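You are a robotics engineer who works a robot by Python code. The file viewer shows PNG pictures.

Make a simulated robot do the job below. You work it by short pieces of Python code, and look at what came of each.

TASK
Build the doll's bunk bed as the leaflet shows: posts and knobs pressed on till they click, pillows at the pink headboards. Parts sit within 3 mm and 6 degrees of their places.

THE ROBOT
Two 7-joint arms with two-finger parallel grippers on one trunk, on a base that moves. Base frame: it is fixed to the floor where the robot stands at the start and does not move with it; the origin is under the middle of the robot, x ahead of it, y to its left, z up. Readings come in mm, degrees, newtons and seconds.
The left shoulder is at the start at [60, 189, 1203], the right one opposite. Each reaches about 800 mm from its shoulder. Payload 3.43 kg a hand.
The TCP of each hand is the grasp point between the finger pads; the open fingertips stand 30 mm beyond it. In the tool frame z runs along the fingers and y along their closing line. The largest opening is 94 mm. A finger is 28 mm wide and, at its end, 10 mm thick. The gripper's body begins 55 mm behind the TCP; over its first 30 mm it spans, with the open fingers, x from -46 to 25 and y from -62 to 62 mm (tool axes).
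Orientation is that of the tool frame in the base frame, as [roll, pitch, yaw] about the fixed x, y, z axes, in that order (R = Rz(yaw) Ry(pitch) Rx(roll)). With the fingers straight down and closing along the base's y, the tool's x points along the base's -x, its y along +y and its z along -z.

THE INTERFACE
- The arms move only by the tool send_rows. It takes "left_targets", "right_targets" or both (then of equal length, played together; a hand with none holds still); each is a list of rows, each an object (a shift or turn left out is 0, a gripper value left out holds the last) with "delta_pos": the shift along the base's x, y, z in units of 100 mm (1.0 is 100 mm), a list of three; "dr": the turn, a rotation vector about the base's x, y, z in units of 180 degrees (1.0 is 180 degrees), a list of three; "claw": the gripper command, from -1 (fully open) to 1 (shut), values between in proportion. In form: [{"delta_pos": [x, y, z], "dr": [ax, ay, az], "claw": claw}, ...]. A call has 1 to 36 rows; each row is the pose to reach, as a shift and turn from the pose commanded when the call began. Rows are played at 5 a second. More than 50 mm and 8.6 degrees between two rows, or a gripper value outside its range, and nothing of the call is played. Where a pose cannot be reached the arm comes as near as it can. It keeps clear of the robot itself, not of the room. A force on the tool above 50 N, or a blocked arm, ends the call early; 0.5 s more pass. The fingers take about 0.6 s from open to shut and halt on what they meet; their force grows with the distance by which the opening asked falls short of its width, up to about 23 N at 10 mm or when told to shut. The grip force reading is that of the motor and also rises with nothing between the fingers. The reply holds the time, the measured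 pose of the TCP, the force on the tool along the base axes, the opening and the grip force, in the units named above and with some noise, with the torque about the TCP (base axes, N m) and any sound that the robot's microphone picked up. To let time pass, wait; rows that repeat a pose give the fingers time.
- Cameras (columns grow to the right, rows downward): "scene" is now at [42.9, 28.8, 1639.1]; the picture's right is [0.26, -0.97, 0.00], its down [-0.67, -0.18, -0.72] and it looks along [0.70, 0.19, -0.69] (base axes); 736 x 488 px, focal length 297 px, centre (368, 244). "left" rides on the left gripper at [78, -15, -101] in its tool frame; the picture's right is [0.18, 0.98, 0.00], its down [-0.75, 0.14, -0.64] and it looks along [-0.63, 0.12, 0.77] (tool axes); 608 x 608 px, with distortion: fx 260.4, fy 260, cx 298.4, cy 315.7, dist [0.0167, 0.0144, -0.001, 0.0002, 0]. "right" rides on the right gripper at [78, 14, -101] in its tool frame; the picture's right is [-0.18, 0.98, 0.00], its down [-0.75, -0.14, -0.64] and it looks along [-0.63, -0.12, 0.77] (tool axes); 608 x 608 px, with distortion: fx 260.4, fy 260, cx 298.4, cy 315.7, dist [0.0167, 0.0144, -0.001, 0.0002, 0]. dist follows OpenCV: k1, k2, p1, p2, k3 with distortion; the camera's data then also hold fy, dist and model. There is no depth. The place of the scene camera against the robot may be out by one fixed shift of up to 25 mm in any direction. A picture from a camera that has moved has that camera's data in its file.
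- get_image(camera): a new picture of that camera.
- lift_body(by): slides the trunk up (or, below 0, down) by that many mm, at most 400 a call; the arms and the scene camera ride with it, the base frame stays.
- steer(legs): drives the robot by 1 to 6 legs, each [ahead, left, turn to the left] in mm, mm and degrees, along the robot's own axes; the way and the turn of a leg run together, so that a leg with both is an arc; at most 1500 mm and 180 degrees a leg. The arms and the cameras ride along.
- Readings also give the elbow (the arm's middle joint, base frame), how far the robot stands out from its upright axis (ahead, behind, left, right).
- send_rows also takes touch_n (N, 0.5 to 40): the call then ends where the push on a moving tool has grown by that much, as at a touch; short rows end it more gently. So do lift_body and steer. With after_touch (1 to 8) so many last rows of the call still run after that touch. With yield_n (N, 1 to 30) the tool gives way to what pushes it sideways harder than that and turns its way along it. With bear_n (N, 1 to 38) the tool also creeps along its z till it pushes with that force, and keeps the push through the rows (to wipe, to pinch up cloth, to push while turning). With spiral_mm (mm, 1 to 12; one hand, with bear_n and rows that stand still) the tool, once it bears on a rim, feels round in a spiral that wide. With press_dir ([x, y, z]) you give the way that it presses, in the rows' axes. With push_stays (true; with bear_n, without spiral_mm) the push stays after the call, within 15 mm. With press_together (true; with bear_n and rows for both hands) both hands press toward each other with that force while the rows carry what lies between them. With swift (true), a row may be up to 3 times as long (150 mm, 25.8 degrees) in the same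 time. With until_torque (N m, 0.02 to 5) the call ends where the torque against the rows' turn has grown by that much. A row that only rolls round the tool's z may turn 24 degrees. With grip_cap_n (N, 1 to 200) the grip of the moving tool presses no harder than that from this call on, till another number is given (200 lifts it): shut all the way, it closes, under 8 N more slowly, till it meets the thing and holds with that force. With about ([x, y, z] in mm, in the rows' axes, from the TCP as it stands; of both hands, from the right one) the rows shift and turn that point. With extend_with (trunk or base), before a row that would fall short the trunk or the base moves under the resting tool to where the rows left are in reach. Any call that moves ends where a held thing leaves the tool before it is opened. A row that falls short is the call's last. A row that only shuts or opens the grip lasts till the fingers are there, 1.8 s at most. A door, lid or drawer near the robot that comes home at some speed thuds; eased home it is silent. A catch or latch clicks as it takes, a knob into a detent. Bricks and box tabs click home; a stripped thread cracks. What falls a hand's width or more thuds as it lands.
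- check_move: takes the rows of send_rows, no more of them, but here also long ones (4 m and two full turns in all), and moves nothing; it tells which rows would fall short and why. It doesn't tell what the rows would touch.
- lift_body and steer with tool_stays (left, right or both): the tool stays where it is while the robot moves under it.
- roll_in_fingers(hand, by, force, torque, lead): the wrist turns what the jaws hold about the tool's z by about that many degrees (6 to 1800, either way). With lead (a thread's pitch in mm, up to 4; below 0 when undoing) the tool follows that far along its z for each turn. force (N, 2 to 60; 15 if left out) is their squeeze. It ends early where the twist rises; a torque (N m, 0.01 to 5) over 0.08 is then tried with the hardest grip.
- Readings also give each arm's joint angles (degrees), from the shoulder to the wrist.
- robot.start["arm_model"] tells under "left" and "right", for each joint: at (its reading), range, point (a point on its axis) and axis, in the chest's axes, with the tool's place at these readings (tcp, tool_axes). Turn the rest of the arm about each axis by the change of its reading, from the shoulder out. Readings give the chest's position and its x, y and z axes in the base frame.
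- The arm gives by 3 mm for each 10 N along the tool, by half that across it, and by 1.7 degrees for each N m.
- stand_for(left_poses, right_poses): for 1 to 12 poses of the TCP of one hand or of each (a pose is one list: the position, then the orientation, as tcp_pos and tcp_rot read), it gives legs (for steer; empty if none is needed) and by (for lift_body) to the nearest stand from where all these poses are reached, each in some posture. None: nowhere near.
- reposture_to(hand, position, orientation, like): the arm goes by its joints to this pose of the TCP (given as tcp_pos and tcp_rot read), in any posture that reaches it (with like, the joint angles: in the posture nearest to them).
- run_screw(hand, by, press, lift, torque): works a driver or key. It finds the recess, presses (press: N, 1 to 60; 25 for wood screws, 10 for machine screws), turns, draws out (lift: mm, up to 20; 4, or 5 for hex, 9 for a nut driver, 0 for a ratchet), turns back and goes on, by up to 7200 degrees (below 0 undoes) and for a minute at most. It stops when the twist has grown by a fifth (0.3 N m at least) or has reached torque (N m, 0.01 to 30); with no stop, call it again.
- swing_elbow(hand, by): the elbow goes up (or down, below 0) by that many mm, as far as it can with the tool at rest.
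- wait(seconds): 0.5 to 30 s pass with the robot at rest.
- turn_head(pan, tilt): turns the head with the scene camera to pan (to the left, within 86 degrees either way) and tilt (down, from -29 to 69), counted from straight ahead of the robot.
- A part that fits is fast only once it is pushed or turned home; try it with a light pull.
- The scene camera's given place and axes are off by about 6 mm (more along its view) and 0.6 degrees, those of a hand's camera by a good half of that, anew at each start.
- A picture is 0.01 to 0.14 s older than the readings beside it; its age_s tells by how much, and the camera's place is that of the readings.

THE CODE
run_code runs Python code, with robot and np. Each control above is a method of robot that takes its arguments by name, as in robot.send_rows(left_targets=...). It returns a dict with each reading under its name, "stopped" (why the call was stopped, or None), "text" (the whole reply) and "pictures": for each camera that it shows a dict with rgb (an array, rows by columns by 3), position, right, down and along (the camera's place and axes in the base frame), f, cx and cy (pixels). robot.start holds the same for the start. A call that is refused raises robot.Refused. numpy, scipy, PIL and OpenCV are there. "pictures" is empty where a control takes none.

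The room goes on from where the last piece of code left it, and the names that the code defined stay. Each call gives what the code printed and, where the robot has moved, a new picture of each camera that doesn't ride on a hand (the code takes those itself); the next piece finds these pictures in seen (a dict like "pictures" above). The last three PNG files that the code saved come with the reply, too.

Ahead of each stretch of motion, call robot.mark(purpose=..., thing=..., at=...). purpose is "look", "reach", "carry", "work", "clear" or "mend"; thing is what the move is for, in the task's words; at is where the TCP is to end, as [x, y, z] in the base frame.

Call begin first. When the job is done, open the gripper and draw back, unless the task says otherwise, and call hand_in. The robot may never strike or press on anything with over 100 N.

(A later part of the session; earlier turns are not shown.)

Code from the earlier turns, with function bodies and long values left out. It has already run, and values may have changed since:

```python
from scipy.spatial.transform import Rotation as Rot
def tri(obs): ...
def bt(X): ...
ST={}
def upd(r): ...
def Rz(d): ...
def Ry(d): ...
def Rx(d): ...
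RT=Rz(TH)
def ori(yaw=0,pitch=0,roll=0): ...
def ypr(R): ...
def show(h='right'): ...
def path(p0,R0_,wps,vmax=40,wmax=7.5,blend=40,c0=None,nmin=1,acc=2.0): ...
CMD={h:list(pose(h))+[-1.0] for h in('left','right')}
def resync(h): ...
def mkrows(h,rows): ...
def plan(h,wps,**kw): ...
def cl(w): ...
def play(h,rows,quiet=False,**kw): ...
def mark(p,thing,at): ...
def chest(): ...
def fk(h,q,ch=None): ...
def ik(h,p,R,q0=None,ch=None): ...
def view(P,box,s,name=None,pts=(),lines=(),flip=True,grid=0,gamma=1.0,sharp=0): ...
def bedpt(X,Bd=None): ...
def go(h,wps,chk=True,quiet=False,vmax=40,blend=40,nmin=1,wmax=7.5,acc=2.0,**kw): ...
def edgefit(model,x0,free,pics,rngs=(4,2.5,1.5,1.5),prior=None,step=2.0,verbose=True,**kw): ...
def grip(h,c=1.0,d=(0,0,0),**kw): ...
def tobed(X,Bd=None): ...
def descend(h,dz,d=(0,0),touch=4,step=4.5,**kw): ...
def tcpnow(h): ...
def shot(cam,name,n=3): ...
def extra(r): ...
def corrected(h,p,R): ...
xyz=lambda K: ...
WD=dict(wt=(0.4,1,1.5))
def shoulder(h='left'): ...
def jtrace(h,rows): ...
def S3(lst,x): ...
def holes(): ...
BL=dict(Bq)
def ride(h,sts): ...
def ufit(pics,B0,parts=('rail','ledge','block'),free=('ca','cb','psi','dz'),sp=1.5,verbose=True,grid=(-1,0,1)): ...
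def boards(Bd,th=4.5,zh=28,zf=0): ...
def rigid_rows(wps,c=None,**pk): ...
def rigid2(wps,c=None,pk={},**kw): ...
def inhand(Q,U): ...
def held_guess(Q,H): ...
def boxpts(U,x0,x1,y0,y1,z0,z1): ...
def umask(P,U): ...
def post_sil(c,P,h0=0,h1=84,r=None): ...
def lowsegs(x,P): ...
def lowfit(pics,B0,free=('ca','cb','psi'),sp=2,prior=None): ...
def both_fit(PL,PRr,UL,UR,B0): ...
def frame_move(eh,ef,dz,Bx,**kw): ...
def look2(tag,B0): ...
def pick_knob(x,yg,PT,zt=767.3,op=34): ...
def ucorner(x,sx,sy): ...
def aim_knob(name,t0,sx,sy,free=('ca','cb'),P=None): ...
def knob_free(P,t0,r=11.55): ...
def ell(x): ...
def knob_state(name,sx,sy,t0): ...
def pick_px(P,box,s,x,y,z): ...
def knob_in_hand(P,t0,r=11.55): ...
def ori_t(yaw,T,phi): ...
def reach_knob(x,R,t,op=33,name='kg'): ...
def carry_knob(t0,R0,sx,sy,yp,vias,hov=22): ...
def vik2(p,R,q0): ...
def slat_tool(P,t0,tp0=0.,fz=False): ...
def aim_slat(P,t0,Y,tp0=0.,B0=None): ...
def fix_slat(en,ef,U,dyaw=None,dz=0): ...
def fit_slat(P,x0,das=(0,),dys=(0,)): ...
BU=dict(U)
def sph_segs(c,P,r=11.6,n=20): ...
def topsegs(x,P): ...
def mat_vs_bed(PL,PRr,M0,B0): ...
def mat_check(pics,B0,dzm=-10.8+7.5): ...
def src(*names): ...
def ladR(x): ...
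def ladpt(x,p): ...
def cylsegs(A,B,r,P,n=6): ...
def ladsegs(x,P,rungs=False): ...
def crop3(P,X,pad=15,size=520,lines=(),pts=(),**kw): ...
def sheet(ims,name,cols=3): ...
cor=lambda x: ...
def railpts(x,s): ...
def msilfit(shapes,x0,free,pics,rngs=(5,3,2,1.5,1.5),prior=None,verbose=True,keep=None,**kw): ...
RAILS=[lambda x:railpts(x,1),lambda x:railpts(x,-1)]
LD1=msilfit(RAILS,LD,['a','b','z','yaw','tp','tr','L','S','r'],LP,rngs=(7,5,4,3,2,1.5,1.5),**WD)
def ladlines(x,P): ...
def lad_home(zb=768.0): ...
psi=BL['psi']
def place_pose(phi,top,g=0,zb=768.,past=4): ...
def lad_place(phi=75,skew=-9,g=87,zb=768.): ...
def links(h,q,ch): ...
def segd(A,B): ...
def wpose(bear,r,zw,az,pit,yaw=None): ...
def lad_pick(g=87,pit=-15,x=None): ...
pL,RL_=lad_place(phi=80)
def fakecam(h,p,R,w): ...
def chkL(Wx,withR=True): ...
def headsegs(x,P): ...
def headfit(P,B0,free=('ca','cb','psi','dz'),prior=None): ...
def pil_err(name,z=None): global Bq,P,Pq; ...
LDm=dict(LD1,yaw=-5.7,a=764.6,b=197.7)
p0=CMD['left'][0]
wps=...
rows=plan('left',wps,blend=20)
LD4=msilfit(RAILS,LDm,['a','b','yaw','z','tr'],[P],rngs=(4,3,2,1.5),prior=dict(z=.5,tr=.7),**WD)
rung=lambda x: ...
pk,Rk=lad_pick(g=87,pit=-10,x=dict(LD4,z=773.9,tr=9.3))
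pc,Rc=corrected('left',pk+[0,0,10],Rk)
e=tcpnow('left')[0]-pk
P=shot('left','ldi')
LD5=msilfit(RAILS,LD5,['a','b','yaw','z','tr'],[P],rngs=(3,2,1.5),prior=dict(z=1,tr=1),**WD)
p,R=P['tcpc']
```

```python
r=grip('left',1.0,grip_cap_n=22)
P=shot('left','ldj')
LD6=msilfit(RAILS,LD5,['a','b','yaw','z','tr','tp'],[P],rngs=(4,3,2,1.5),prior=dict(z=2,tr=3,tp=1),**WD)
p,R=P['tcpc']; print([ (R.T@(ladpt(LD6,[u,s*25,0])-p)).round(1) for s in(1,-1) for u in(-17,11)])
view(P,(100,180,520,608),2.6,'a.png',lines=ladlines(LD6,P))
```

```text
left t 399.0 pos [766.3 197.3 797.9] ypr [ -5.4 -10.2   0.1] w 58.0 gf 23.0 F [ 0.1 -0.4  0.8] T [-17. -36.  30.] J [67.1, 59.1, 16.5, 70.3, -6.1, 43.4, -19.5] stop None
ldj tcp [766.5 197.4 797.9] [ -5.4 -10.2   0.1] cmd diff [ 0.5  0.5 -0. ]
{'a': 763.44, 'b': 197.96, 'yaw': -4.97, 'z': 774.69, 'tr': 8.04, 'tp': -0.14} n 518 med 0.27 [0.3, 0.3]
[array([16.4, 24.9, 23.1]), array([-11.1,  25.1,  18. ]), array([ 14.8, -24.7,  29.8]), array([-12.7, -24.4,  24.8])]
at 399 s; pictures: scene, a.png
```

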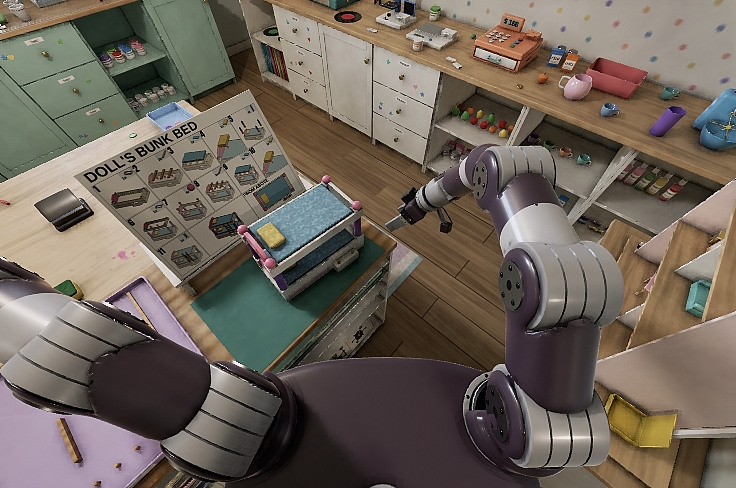

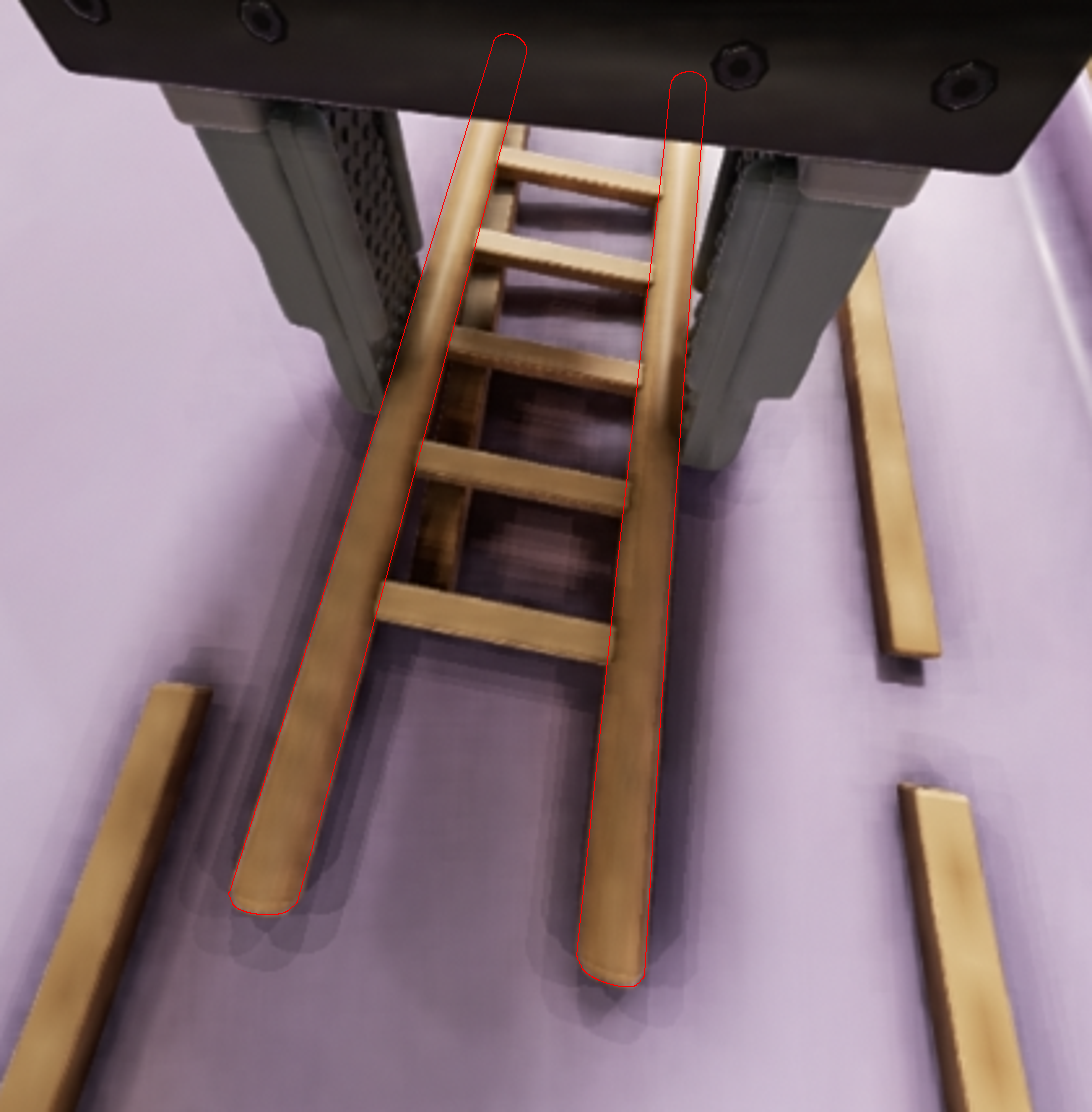

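```python
ch=chest(); sh=shoulder()
p,R=P['tcpc']; relL=(R.T@(xyz(LD6)-p),R.T@ladR(LD6)); print(relL)
def ladat(p,R,rel=None):
    rel=rel or relL; return dict(LD6,**dict(zip('abz',p+R@rel[0])),R=R@rel[1])
def ladends(p,R):
    x=ladat(p,R); return np.array([xyz(x)+x['R']@[u,s*25,0] for u in(-90,90) for s in(1,-1)])
p0=CMD['left'][0]
pA,RA=wpose(20,425,1100,14,12,yaw=2)
pB,RB=wpose(8,330,1125,20,72)
qA,e=ik('left',pA,RA); qB,e2=ik('left',pB,RB,[56,10,30,110,13,-45,-5]); print(pA,qA,e,pB,qB,e2)
for u in np.linspace(0,1,6):
    pp_,RR=fk('left',qA+(qB-qA)*u); E=ladends(pp_,RR); print(pp_,ypr(RR),'ladder min z',E[:,2].min().round(),'min b',E[:,1].min().round())
mark('carry','ladder',pL)
r=go('left',[(p0+[0,0,35],None),(pA,RA)],blend=20,vmax=25)
def inhand(name,show_=True,**kw):
    global relL,P
    P=shot('left',name); p,R=P['tcpc']; x0=ladat(p,R); R0=x0['R']
    def rp(x,s): return railpts(dict(x,R=R0@Rz(x['u'])@Ry(x['v'])@Rx(x['w'])),s)
    x=msilfit([lambda x:rp(x,1),lambda x:rp(x,-1)],dict(x0,u=0.,v=0.,w=0.),['a','b','z','u','v','w'],[P],rngs=(3,2,1.5,1.5),prior=dict(a=2,b=2,z=2,u=2,v=2,w=3),**WD)
    x['R']=R0@Rz(x['u'])@Ry(x['v'])@Rx(x['w']); rel=(R.T@(xyz(x)-p),R.T@x['R'])
    print('centre in hand',rel[0],'ends',[(rel[0]+rel[1]@[-90,s*25,0]).round(1) for s in(1,-1)])
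    if show_: view(P,(100,180,520,608),2.6,'a.png',lines=ladlines(x,P))
    return rel
print('before',[(relL[0]+relL[1]@[-90,s*25,0]).round(1) for s in(1,-1)])
rel2=inhand('ldk')
```

```text
(array([-1.1,  0.2, 23.4]), array([[-1. ,  0. ,  0.2],
       [ 0. ,  1. , -0.1],
       [-0.2, -0.1, -1. ]]))
[789.1 192.8 899.5] [ 68.2  35.7  21.3  88.9   3.4  22.2 -21. ] 0.00021507781523535949 [ 858.4  149.7 1061.7] [ 56.2  15.4  31.6 107.4  15.6 -47.2  -7. ] 3.086566981186107e-05
[789.1 192.8 899.5] [ 1.7 11.7  2.5] ladder min z 839.0 min b 167.0
[817.4 182.8 919.1] [ 4.  23.7  4.7] ladder min z 843.0 min b 157.0
[839.8 173.6 946.3] [ 6.4 35.7  6. ] ladder min z 859.0 min b 148.0
[854.8 165.2 980.1] [ 9.1 47.9  6.3] ladder min z 885.0 min b 141.0
[ 861.3  157.4 1019.1] [12.9 60.   5. ] ladder min z 922.0 min b 136.0
[ 858.4  149.7 1061.7] [20. 72. -0.] ladder min z 966.0 min b 131.0
left t 400.9 pos [790.  194.1 900.2] ypr [ 2.1 11.7  2.4] w 58.2 gf 22.7 F [0.8 0.4 0. ] T [ 23. -44.  20.] J [68.2, 35.0, 22.0, 88.6, 3.4, 22.5, -20.6] stop None
before [array([88.3, 24.3, 36.1]), array([ 86.7, -25.2,  42.8])]
ldk tcp [790.2 193.6 899.8] [ 2.1 11.7  2.4] cmd diff [1.1 0.9 0.3]
{'a': 796.0, 'b': 195.0, 'z': 876.93, 'u': -0.12, 'v': -0.24, 'w': 0.28} n 518 med 0.12 [0.1, 0.1]
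centre in hand [-1.1  0.1 23.6] ends [array([88.2, 24.4, 36.6]), array([ 86.6, -25. ,  43.6])]
at 401 s; pictures: scene, a.png
```

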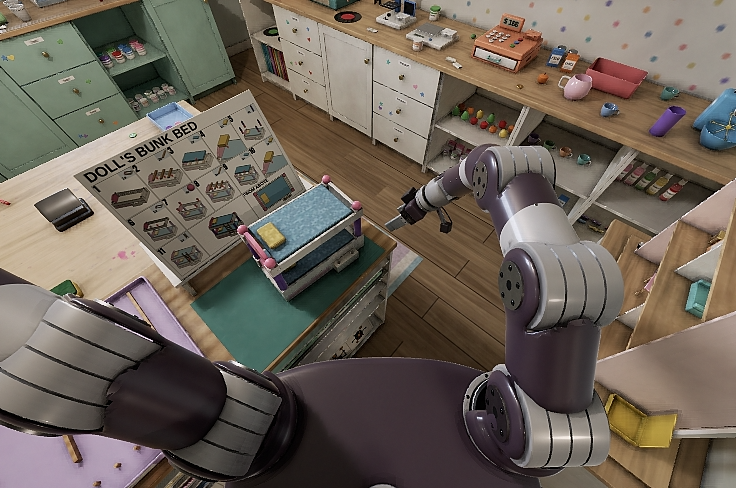

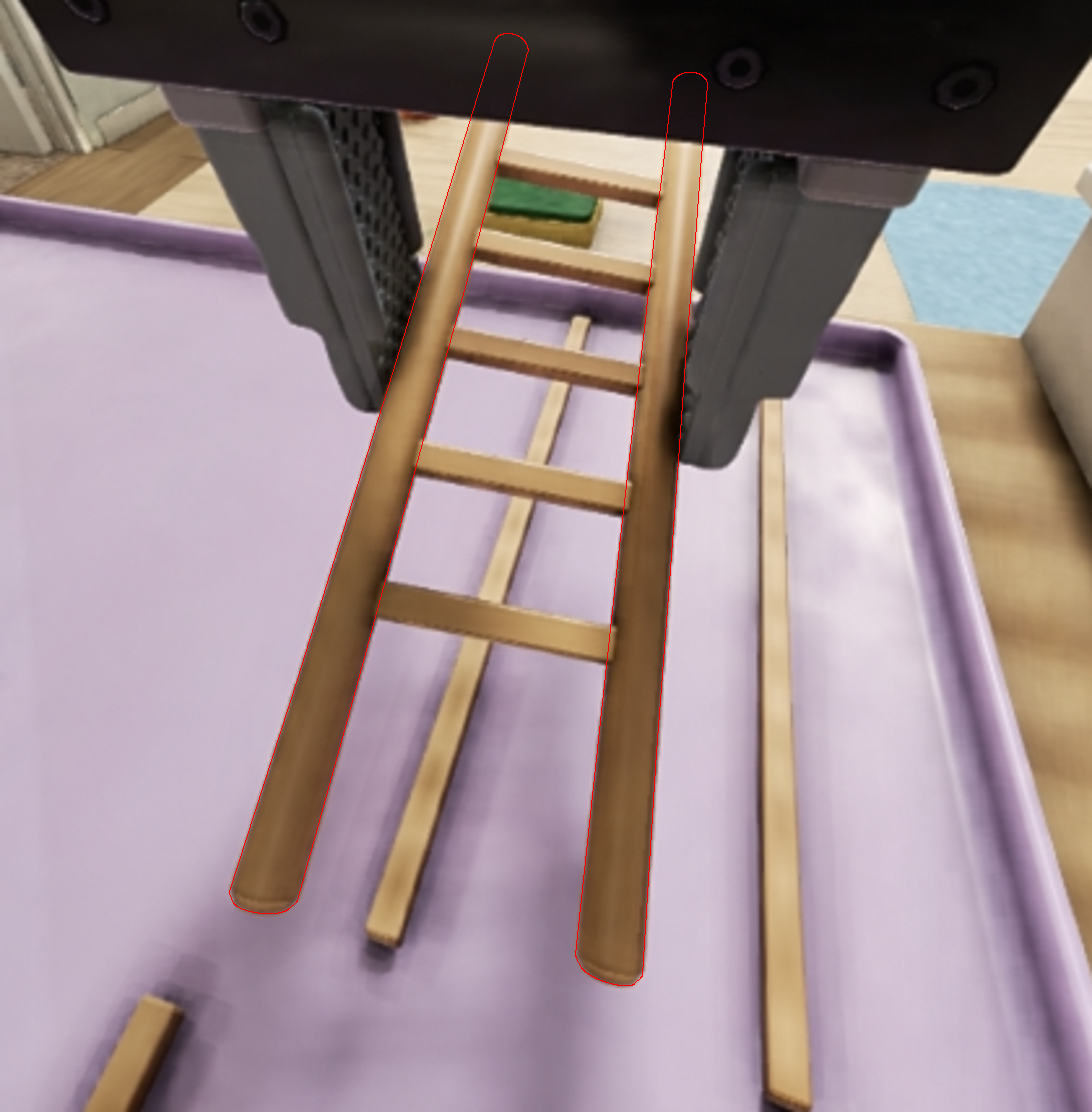

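```python
qA=np.array(ST['left_joint angles'],float)
def fkrows(Qs,n):
    out=[]
    for a,b,k in zip(Qs[:-1],Qs[1:],n):
        for u in np.linspace(0,1,k+1)[1:]: out.append((*fk('left',a+(b-a)*u),1.0))
    return out
for Qs,n in(([qA,qB],[10]),([qA,np.r_[66,30,24,93,0,10,-18],np.r_[62,20,28,102,0,-25,-10],qB],[2,5,4])):
    rows=fkrows([np.array(q,float) for q in Qs],n)
    print(robot.check_move(left_targets=mkrows('left',rows))['text'][:300])
```

```text
every row is in reach
every row is in reach
at 401 s; pictures: scene
```

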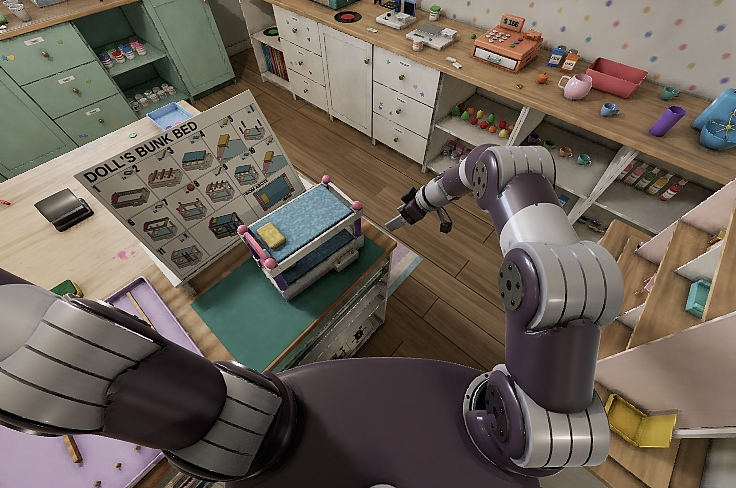

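```python
relL=rel2
def hand_for(zb,B=None,rel=None):
    """TCP pose that puts the ladder upright over the holes with its lower ends at height zb"""
    B=B or BL; rel=rel or relL
    Rl=Rz(B['psi'])@np.array([[0,0,-1.],[0,1,0],[1,0,0]])   # ladder x up, y along Y, z toward the robot
    R=Rl@rel[1].T; c=bedpt([-86.04,-60.68,zb+90],B); return c-R@rel[0],R
pH,RH=hand_for(790+14); pL,RL_=hand_for(768); print(pH,ypr(RH))
bx=Rz(psi)@np.array([1.,0,0])
W3=[wpose(-12,310,1137,18,76),wpose(-40,305,1137,7,78),wpose(-70,310,1132,-8,80),wpose(-97,315,1112,-15,80),(pH-38*bx+[0,0,130],RH),(pH-36*bx+[0,0,25],RH),(pH-14*bx,RH)]
rows1=fkrows([qA,qB],[10])
rows2=path(pB,RB,[(p,R,None) for p,R in W3],c0=1.0,vmax=40,blend=30,nmin=1,wmax=7.5,acc=2.0)
print(len(rows2),robot.check_move(left_targets=mkrows('left',(rows1[1::2]+rows2+[(pH,RH,1.),(pL,RL_,1.)])[:36]))['text'][:300])
q=qB
for p,R,c in rows2:
    q,e=ik('left',p,R,q); E=ladends(p,R); Eb=np.array([tobed(x,BL) for x in E]); cam=tobed(p+R@[78,-15,-101],BL)
    print(p.round(),q.round(),'low ends',Eb[0].round(),Eb[1].round(),'a max',E[:,0].max().round(),'cam',cam.round())
```

```text
[ 523.2 -340.   897.3] [-16.6  79.5   1.5]
23 every row is in reach
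[ 856.  137. 1065.] [ 54.  15.  32. 108.  18. -48.  -8.] low ends [160. 481. 969.] [189. 440. 969.] a max 900.0 cam [  64.  389. 1021.]
[ 852.  105. 1072.] [ 49.  13.  32. 110.  24. -50. -10.] low ends [161. 450. 977.] [189. 409. 976.] a max 893.0 cam [  63.  358. 1025.]
[ 846.   67. 1080.] [ 42.  12.  32. 112.  30. -53. -13.] low ends [162. 413. 985.] [190. 371. 985.] a max 886.0 cam [  62.  321. 1031.]
[ 838.   30. 1087.] [ 36.  11.  31. 113.  36. -55. -15.] low ends [161. 376. 992.] [188. 334. 992.] a max 876.0 cam [  58.  286. 1036.]
[ 826.   -7. 1089.] [ 29.  10.  31. 114.  40. -57. -16.] low ends [156. 338. 995.] [181. 295. 995.] a max 863.0 cam [  49.  252. 1037.]
[ 813.  -44. 1091.] [ 23.  10.  31. 115.  44. -59. -17.] low ends [149. 300. 996.] [173. 256. 996.] a max 849.0 cam [  39.  218. 1038.]
[ 800.  -80. 1092.] [ 17.  10.  31. 115.  48. -61. -18.] low ends [143. 262. 998.] [164. 217. 998.] a max 834.0 cam [  29.  185. 1038.]
[ 787. -117. 1094.] [ 11.  11.  31. 115.  52. -62. -19.] low ends [ 136.  224. 1000.] [ 155.  178. 1000.] a max 820.0 cam [  18.  151. 1039.]
[ 767. -150. 1095.] [  5.  11.  31. 115.  55. -63. -20.] low ends [ 122.  188. 1001.] [ 140.  141. 1001.] a max 798.0 cam [   1.  121. 1039.]
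[ 742. -180. 1095.] [ -1.  10.  31. 116.  58. -65. -20.] low ends [ 103.  155. 1001.] [ 118.  107. 1001.] a max 771.0 cam [ -22.   95. 1038.]
[ 717. -209. 1095.] [ -7.  10.  31. 116.  61. -67. -20.] low ends [  83.  122. 1002.] [  96.   74. 1002.] a max 744.0 cam [ -44.   68. 1038.]
[ 692. -239. 1096.] [-13.  11.  31. 115.  64. -68. -21.] low ends [  64.   89. 1002.] [  74.   40. 1003.] a max 717.0 cam [ -67.   42. 1038.]
[ 666. -268. 1096.] [-19.  12.  30. 114.  67. -69. -22.] low ends [  44.   56. 1003.] [  51.    6. 1003.] a max 690.0 cam [ -90.   16. 1037.]
[ 633. -288. 1094.] [-26.  13.  30. 114.  70. -71. -22.] low ends [  15.   31. 1000.] [  21.  -19. 1001.] a max 657.0 cam [-120.   -4. 1034.]
[ 596. -300. 1089.] [-32.  13.  31. 114.  75. -73. -21.] low ends [-19.  14. 995.] [-15. -36. 996.] a max 621.0 cam [-155.  -16. 1029.]
[ 560. -311. 1084.] [-39.  14.  31. 114.  79. -75. -21.] low ends [-54.  -2. 991.] [-51. -52. 991.] a max 585.0 cam [-191.  -29. 1024.]
[ 523. -322. 1078.] [-46.  16.  31. 112.  84. -77. -21.] low ends [-88. -18. 985.] [-87. -68. 985.] a max 549.0 cam [-226.  -41. 1018.]
[ 496. -331. 1053.] [-50.  20.  32. 109.  87. -78. -18.] low ends [-114.  -31.  960.] [-114.  -81.  960.] a max 522.0 cam [-252.  -51.  994.]
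[ 487. -335. 1015.] [-52.  27.  34. 105.  88. -79. -14.] low ends [-123.  -35.  922.] [-123.  -85.  922.] a max 513.0 cam [-260.  -55.  957.]
[ 486. -336.  977.] [-52.  33.  36. 101.  87. -79. -10.] low ends [-123.  -36.  883.] [-123.  -86.  883.] a max 512.0 cam [-261.  -56.  918.]
[ 488. -336.  938.] [-51.  40.  38.  97.  86. -79.  -6.] low ends [-121.  -36.  845.] [-121.  -86.  845.] a max 514.0 cam [-259.  -56.  879.]
[ 500. -337.  907.] [-49.  45.  39.  93.  83. -79.  -4.] low ends [-109.  -36.  814.] [-109.  -86.  814.] a max 526.0 cam [-247.  -56.  849.]
[ 509. -338.  897.] [-48.  47.  39.  91.  81. -79.  -3.] low ends [-100.  -36.  804.] [-100.  -86.  804.] a max 535.0 cam [-238.  -56.  839.]
at 401 s; pictures: scene
```

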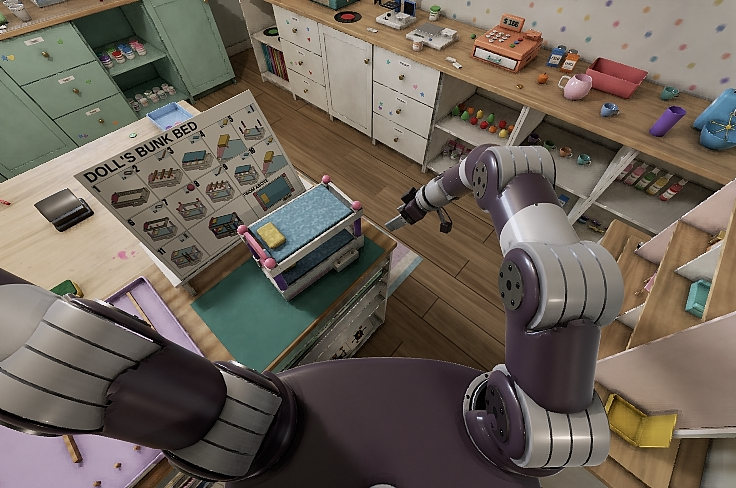

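```python
pB,RB=wpose(7,318,1125,27,72)
qB,e2=ik('left',pB,RB,[56,12,31,110,22,-47,-5]); print(pB,qB,e2)
W3=[wpose(-16,292,1137,29,76),wpose(-43,290,1137,15,78),wpose(-71,302,1132,-4,80),wpose(-97,315,1115,-15,80),(pH-38*bx+[0,0,135],RH),(pH-36*bx+[0,0,25],RH),(pH-14*bx,RH)]
rows2=path(pB,RB,[(p,R,None) for p,R in W3],c0=1.0,vmax=40,blend=30,nmin=1,wmax=7.5,acc=2.0)
leaf=lambda X:(793+(X[2]-872)*0.6-X[0])*.857 if X[1]<40 else 999
print('leaflet gap',min(leaf(x) for p,R,c in rows2 for x in ladends(p,R)))
print(robot.check_move(left_targets=mkrows('left',(fkrows([qA,qB],[10])[1::2]+rows2+[(pH,RH,1.),(pL,RL_,1.)])[:36]))['text'][:300])
for u in np.linspace(0,1,5):
    pp_,RR=fk('left',qA+(qB-qA)*u); E=ladends(pp_,RR); print(pp_,ypr(RR),'ladder min z',E[:,2].min().round(),'min b',E[:,1].min().round())
mark('carry','ladder',pL)
eul=Rot.from_matrix(RT@RB).as_euler('xyz',degrees=True)
r=upd(robot.reposture_to(hand='left',position=[float(x) for x in bt(pB)],orientation=[float(x) for x in eul],like=[float(x) for x in qB])); extra(r); show('left'); resync('left'); show('right'); print(shoulder())
rel3=inhand('ldl')
```

```text
[ 837.8  164.4 1061.7] [ 55.2  13.9  31.9 110.2  25.2 -49.8 -10.5] 4.219418729556739e-05
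leaflet gap 27.60424169628441
every row is in reach
[788.7 192.6 901.4] [ 2.2 11.7  2.4] ladder min z 840.0 min b 167.0
[822.3 177.4 927.1] [ 6.3 27.1  4.1] ladder min z 847.0 min b 149.0
[843.3 168.3 964.2] [11.3 42.3  4.8] ladder min z 872.0 min b 141.0
[ 848.9  164.7 1010.1] [17.5 57.3  4.2] ladder min z 913.0 min b 141.0
[ 837.8  164.4 1061.7] [27. 72. -0.] ladder min z 966.0 min b 149.0
Traceback (most recent call last):
  File "code245", line 12, in <module>
    r=upd(robot.reposture_to(hand='left',position=[float(x) for x in bt(pB)],orientation=[float(x) for x in eul],like=[float(x) for x in qB])); extra(r); show('left'); resync('left'); show('right'); print(shoulder())
          ~~~~~~~~~~~~~~~~~~^^^^^^^^^^^^^^^^^^^^^^^^^^^^^^^^^^^^^^^^^^^^^^^^^^^^^^^^^^^^^^^^^^^^^^^^^^^^^^^^^^^^^^^^^^^^^^^^^^^^^^^^^^^^^^^^^
Refused: it found no way there; nothing moved
at 401 s; pictures: scene
```

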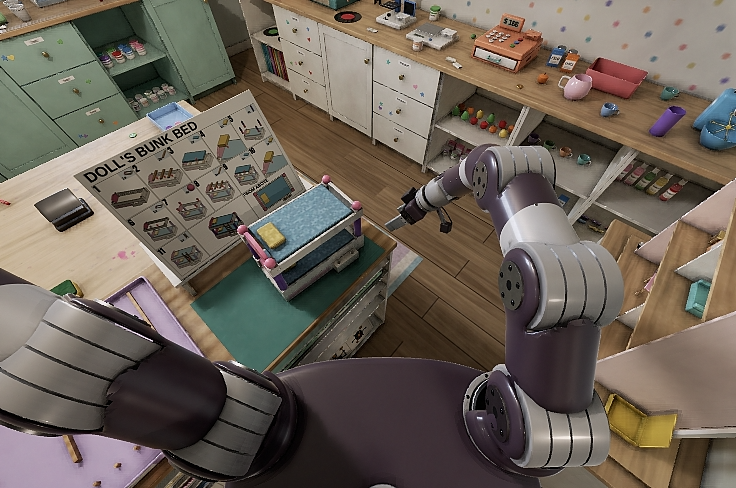

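```python
tail=[(p,R,1.0) for p,R in W3]+[(pH,RH,1.)]
def smooth_fk(Qs,n,acc=2.0):
    Qs=np.array(Qs,float); 
    dense=np.vstack([np.linspace(a,b,60,endpoint=False) for a,b in zip(Qs[:-1],Qs[1:])]+[Qs[-1:]])
    N=len(dense); cum=np.vstack([np.zeros(7),np.cumsum(dense,0)]); i=np.arange(N); w=np.minimum(np.minimum(i,N-1-i),15); dense=(cum[i+w+1]-cum[i-w])/(2*w+1)[:,None]
    F=[fk('left',q) for q in dense]
    ds=[max(np.linalg.norm(F[k+1][0]-F[k][0]),5.3*np.degrees(Rot.from_matrix(F[k+1][1]@F[k][1].T).magnitude())) for k in range(N-1)]
    s=np.r_[0,np.cumsum(ds)]; t=np.arange(n)+.5; v=np.minimum(1,np.minimum(t,n-t)/acc+.1); sk=np.cumsum(v)/v.sum()*s[-1]
    Q=np.array([[np.interp(x,s,dense[:,j]) for j in range(7)] for x in sk])
    return [(*fk('left',q),1.0) for q in Q],Q
for name,Qs in(('lin',[qA,qB]),('plane',[qA,[67,31,24,93,0,10,-19],[63,22,28,102,0,-22,-10],qB]),('plane2',[qA,[67.5,33,24,91,0,12,-19],[66,27,28,96,0,-25,-10],qB]),('j5=3',[qA,[64,24,28,100,3,-22,-12],qB])):
    for n in(11,13,16,22,28):
        rows,Q=smooth_fk(Qs,n)
        print(name,n,robot.check_move(left_targets=mkrows('left',rows+tail))['text'][:130])
```

```text
lin 11 every row is in reach
lin 13 every row is in reach
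lin 16 every row is in reach
lin 22 every row is in reach
lin 28 every row is in reach
plane 11 every row is in reach
plane 13 every row is in reach
plane 16 every row is in reach
plane 22 every row is in reach
plane 28 every row is in reach
plane2 11 every row is in reach
plane2 13 every row is in reach
plane2 16 every row is in reach
plane2 22 every row is in reach
plane2 28 every row is in reach
j5=3 11 every row is in reach
j5=3 13 every row is in reach
j5=3 16 every row is in reach
j5=3 22 every row is in reach
j5=3 28 every row is in reach
at 401 s; pictures: scene
```

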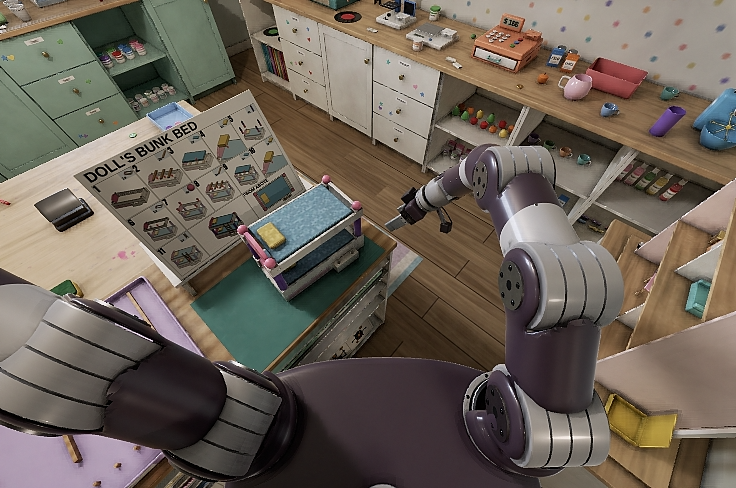

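```python
rows,Q=smooth_fk([qA,[67,31,24,93,0,10,-19],[63,22,28,102,0,-22,-10],qB],13)
prev=CMD['left']; 
for x in rows:
    print(round(np.linalg.norm(x[0]-prev[0])),round(np.degrees(Rot.from_matrix(x[1]@prev[1].T).magnitude()),1),end=' | '); prev=x
mark('carry','ladder',pL)
r=play('left',rows); print(shoulder())
rel3=inhand('ldl')
```

```text
5 2.0 | 10 5.1 | 15 5.9 | 17 6.0 | 18 6.0 | 19 6.0 | 19 6.0 | 18 6.0 | 16 6.0 | 16 6.0 | 16 6.0 | 15 5.1 | 6 2.1 | left t 403.8 pos [ 838.5  165.7 1061.3] ypr [28.5 72.1 -1.4] w 58.2 gf 22.9 F [-0.3  0.3  0. ] T [-13. -27.   0.] J [55.1, 11.4, 36.0, 107.4, 25.9, -48.9, -10.8] stop None
[ 348.1   36.8 1118.4]
ldl tcp [ 839.1  165.3 1061.1] [28.4 72.1 -1.3] cmd diff [ 1.3  0.9 -0.5]
{'a': 859.12, 'b': 175.75, 'z': 1054.93, 'u': -0.19, 'v': -0.35, 'w': -0.85} n 497 med 0.25 [0.3, 0.3]
centre in hand [-1.1  0.2 23.4] ends [array([88. , 24.9, 37.2]), array([ 86.7, -24.7,  43.5])]
at 404 s; pictures: scene, a.png
```

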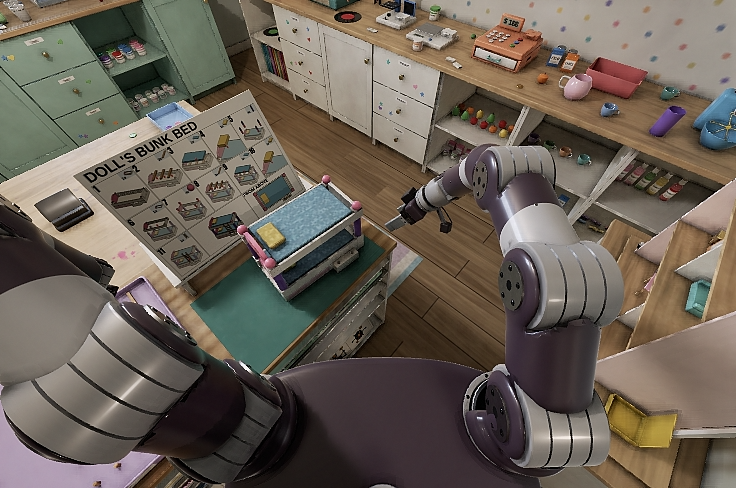

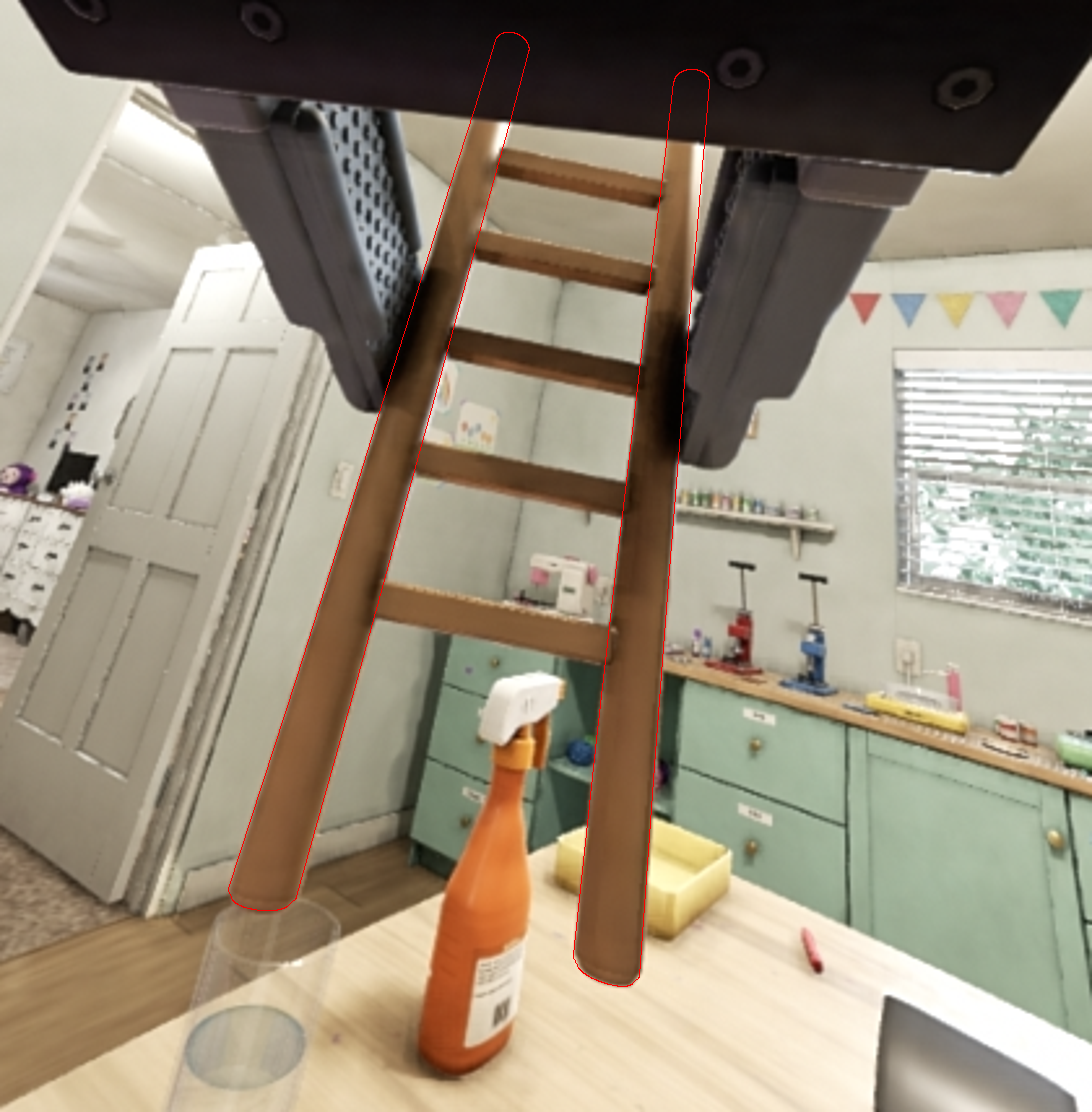

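```python
relL=rel3
pH,RH=hand_for(802); pL,RL_=hand_for(768); print(pH,ypr(RH))
W3=[wpose(-16,292,1137,29,76),wpose(-43,290,1137,15,78),wpose(-71,302,1132,-4,80),wpose(-97,315,1115,-15,80),(pH-38*bx+[0,0,135],RH),(pH-36*bx+[0,0,25],RH),(pH-12*bx,RH)]
rows2=plan('left',W3,blend=30)
print(len(rows2),'leaflet gap',min(leaf(x) for p,R,c in rows2 for x in ladends(p,R)))
for p,R,c in rows2[-9:]:
    Eb=np.array([tobed(x,BL) for x in ladends(p,R)]); print(Eb[0].round(),Eb[1].round(),'tip',tobed(p+R@[-14,40,30],BL).round())
mark('carry','ladder',pL)
r=go('left',W3,blend=30); show('right')
P=shot('left','ldm'); Q=shot('right','ldmR')
hl=[np.array([A,B]) for A,B in S3(holes(),BL)]
x=ladat(*P['tcpc'])
view(P,(100,330,520,608),2.8,'a.png',lines=ladlines(x,P)+hl)
view(Q,(0,150,260,460),3.4,'b.png',lines=ladlines(x,Q)+hl)
```

```text
[ 523.4 -340.4  895.4] [-14.5  79.1   0.2]
23 leaflet gap 27.898608515217024
[-33.  22. 996.] [-28. -28. 996.] tip [ -22.   36. 1097.]
[-64.   1. 992.] [-62. -49. 992.] tip [ -53.   15. 1093.]
[-95. -20. 984.] [-95. -70. 984.] tip [ -83.   -6. 1086.]
[-116.  -32.  955.] [-117.  -82.  955.] tip [-103.  -19. 1057.]
[-123.  -36.  917.] [-123.  -86.  917.] tip [-109.  -22. 1019.]
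[-123.  -36.  879.] [-123.  -86.  879.] tip [-109.  -22.  981.]
[-121.  -36.  841.] [-121.  -86.  841.] tip [-107.  -22.  942.]
[-107.  -36.  812.] [-107.  -86.  812.] tip [-93. -22. 913.]
[-98. -36. 802.] [-98. -86. 802.] tip [-84. -22. 904.]
left t 409.6 pos [ 511.9 -338.3  895.6] ypr [-12.9  79.1  -1.5] w 58.2 gf 22.9 F [ 0.5 -0.5 -0.5] T [ -1.  45. -10.] J [-47.2, 45.2, 42.7, 87.8, 81.8, -78.6, -3.9] stop None
right t 409.6 pos [ 488.6 -522.9  862.6] ypr [ 5.9 33.2  7.3] w 66.0 gf 0.1 F [0.1 0.  0.3] T [-18.   9.  10.] J [-0.4, 45.3, 32.8, 64.8, 57.7, 37.3, -103.2] stop None
ldm tcp [ 512.4 -338.5  894.9] [-12.8  79.1  -1.5] cmd diff [ 1.   0.5 -0.5]
ldmR tcp [ 487.9 -523.2  862.4] [ 5.9 33.2  7.3] cmd diff [-1.4 -1.6  1.6]
at 410 s; pictures: scene, a.png, b.png
```

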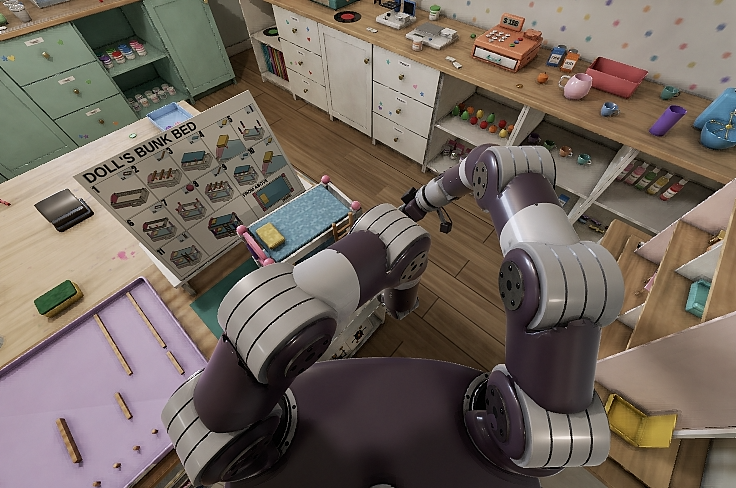

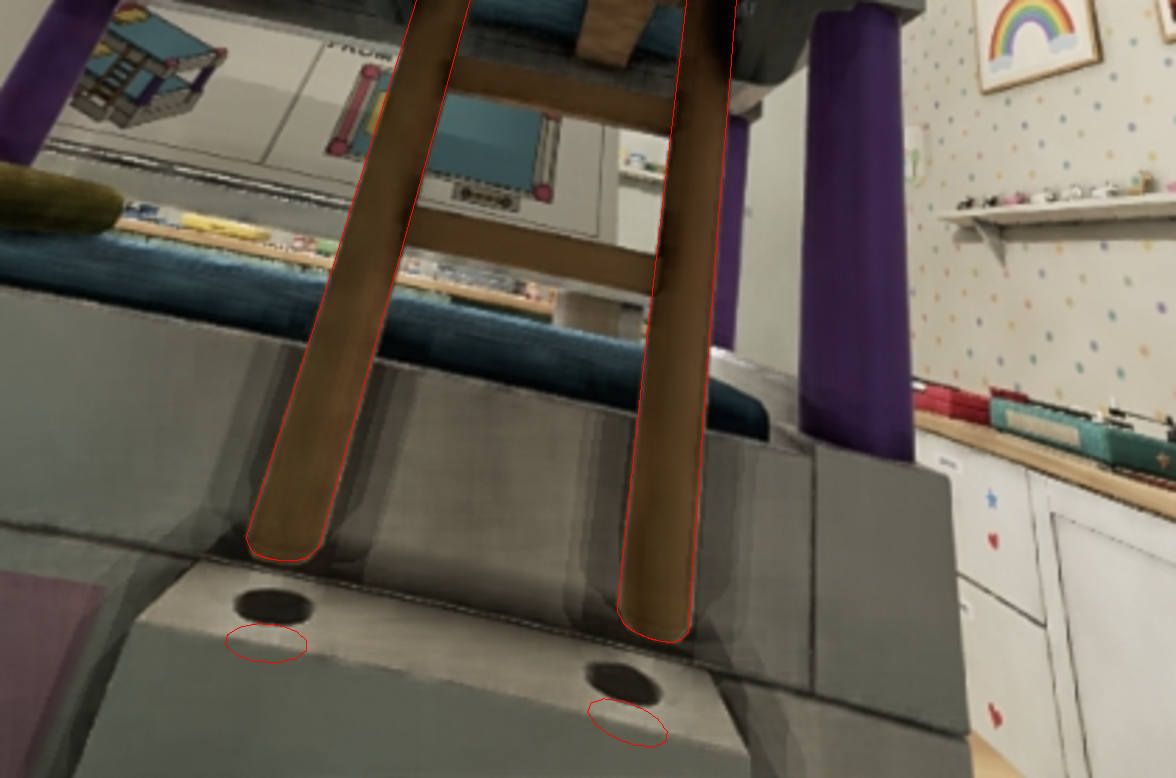

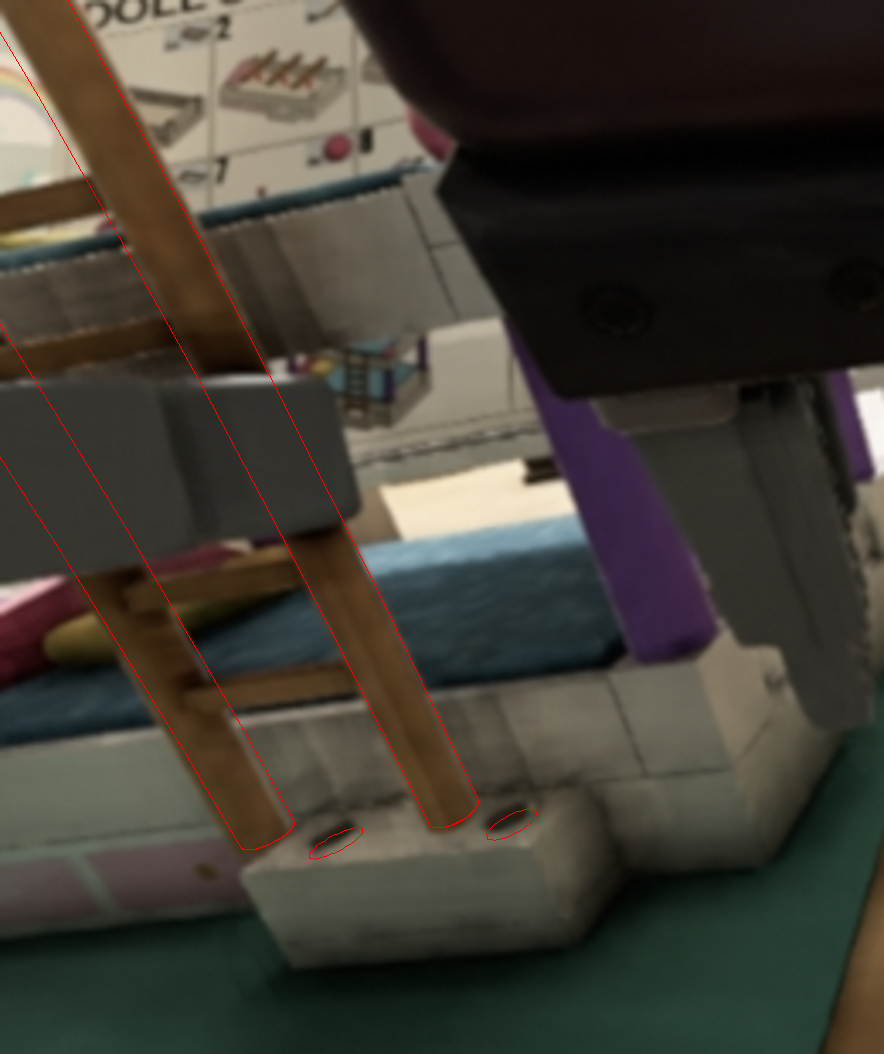

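```python
def ladfit(P,x0,free=('a','b','z','u','v','w'),prior=dict(a=2,b=2,z=2,u=2,v=2,w=3),keep=None,pics=None,rngs=(3,2,1.5,1.5)):
    R0=x0['R']; f=lambda x:R0@Rz(x['u'])@Ry(x['v'])@Rx(x['w'])
    x=msilfit([lambda x:railpts(dict(x,R=f(x)),1),lambda x:railpts(dict(x,R=f(x)),-1)],dict(x0,u=0.,v=0.,w=0.),list(free),pics or [P],rngs=rngs,prior={k:v for k,v in prior.items() if k in free},keep=keep,**WD)
    x['R']=f(x); return x
def holesegs(H,n=16):
    t=np.linspace(0,2*np.pi,n+1); out=[]
    for s in(1,-1):
        c=xyz(H)+Rz(H['yaw'])@[0,s*H['S']/2,0]; X=[c+H['r']*np.array([np.cos(a),np.sin(a),0]) for a in t]; out+=[(X[k],X[k+1]) for k in range(n)]
    return out
def shiftcam(Q,d):
    Q2=dict(Q); Q2['position']=Q['position']-d; return Q2
notfinger=lambda ip,js,Xs,x:(Xs[:,2]<x['z']-28)
xl=ladfit(P,ladat(*P['tcpc']),keep=lambda ip,js,Xs,x:Xs[:,2]>790)
xr=ladfit(Q,xl,free=('a','b','z'),prior=dict(a=1.5,b=1.5,z=1.5),keep=notfinger)
print('right sees ladder off by',xyz(xr)-xyz(xl)); Q2=shiftcam(Q,xyz(xr)-xyz(xl))
def px(P,box,s,x,y): return (P,607-(box[0]+(x+.5)/s-.5),607-(box[1]+(y+.5)/s-.5))
h1=tri([px(P,(100,330),2.8,274,607),px(Q2,(0,150),3.4,336,835)]); h2=tri([px(P,(100,330),2.8,624,684),px(Q2,(0,150),3.4,510,815)])
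print(h1,h2,np.linalg.norm(h1[0]-h2[0]),tobed(h1[0],BL),tobed(h2[0],BL))
c=(h1[0]+h2[0])/2
H0=dict(a=c[0],b=c[1],z=c[2],yaw=psi,S=50.16,r=5.3)
H1=edgefit(lambda x,i:holesegs(x),H0,['a','b','z','yaw','r'],[P,Q2],rngs=(2,1.5,1.2),step=1.0)
H2=edgefit(lambda x,i:holesegs(x),H1,['a','b','z','yaw','r'],[P],rngs=(1.5,1.2),step=1.0)
hl=[np.array(s) for s in holesegs(H1)]
ends=lambda x:np.array([xyz(x)+x['R']@[-90,s*25.08,0] for s in(1,-1)])
hc=lambda H:np.array([xyz(H)+Rz(H['yaw'])@[0,s*H['S']/2,0] for s in(1,-1)])
print('ends-holes (bed axes)',(ends(xl)-hc(H1))@Rz(psi),'axis',np.degrees(xl['R'][:,0]@Rz(psi))[:2])
view(P,(150,490,400,608),4.6,'a.png',lines=ladlines(xl,P)+hl)
view(Q2,(50,350,190,440),8,'b.png',lines=ladlines(xl,Q2)+hl)
```

```text
{'a': 535.8, 'b': -344.19, 'z': 891.46, 'u': 0.07, 'v': 1.02, 'w': 0.59} n 507 med 0.25 [0.2, 0.4]
{'a': 534.0, 'b': -345.27, 'z': 891.68} n 261 med 0.25 [0.3, 0.1]
right sees ladder off by [-1.8 -1.1  0.2]
(array([ 551. , -320.6,  791.9]), [0.3827857431201185, 0.3827857431200943]) (array([ 544.5, -370.5,  792.2]), [0.12813981975241465, 0.1281398197526989]) 50.36061803009278 [-84.1 -34.8 791.9] [-84.4 -85.2 792.2]
{'a': 547.97, 'b': -345.46, 'z': 792.28, 'yaw': -7.19, 'r': 5.67} n 117 med 0.31
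{'a': 547.7, 'b': -345.36, 'z': 792.38, 'yaw': -7.01, 'r': 5.67} n 63 med 0.19
ends-holes (bed axes) [[-14.3  -0.8   9. ]
 [-13.6  -0.8   9.4]] axis [1.1 0.4]
at 410 s; pictures: a.png, b.png
```

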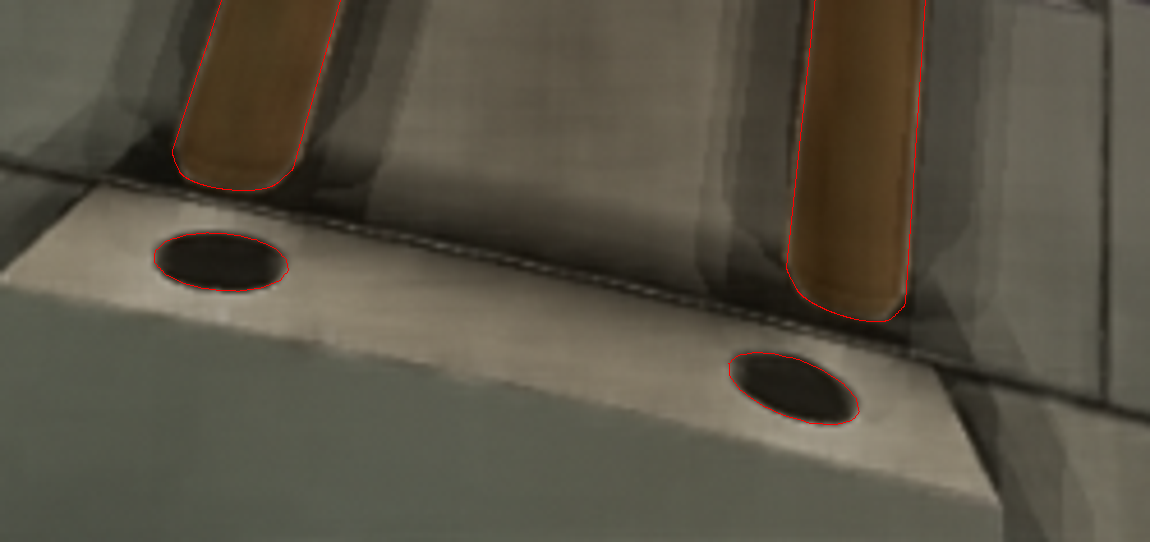

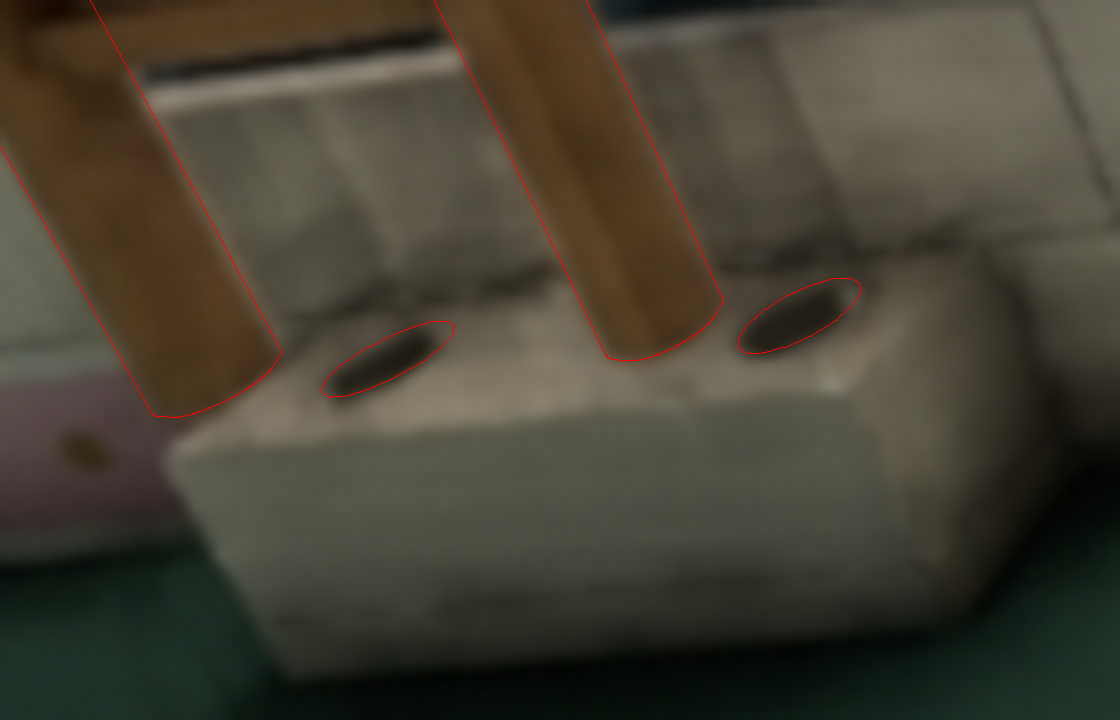

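```python
nf=lambda ip,js,Xs,x:(Xs[:,2]<x['z']-28)|((Xs[:,2]>x['z']+25)&(js==1))
xr2=ladfit(Q2,xl,free=('a','b','z','u','v'),prior=dict(a=1,b=1,z=1,u=1,v=3),keep=nf)
print('axis by right cam',np.degrees(xr2['R'][:,0]@Rz(psi))[:2])
xb=ladfit(None,xl,pics=[P,Q2],keep=lambda ip,js,Xs,x:(Xs[:,2]>790)&((ip==0)|nf(ip,js,Xs,x)))
print('both',np.degrees(xb['R'][:,0]@Rz(psi))[:2],(ends(xb)-hc(H1))@Rz(psi))
view(Q2,(0,120,200,440),3.4,'b.png',lines=ladlines(xb,Q2))
```

```text
{'a': 535.15, 'b': -344.47, 'z': 891.55, 'u': -0.07, 'v': -0.36} n 265 med 0.15 [0.3, 0.1]
axis by right cam [0.7 0.3]
{'a': 535.61, 'b': -344.16, 'z': 891.47, 'u': 0.01, 'v': -0.16, 'w': 0.08} n 765 med 0.25 [0.2, 0.3, 0.4, 0.1]
both [0.9 0.4] [[-14.3  -0.8   9. ]
 [-13.5  -0.8   9.4]]
at 410 s; pictures: b.png
```

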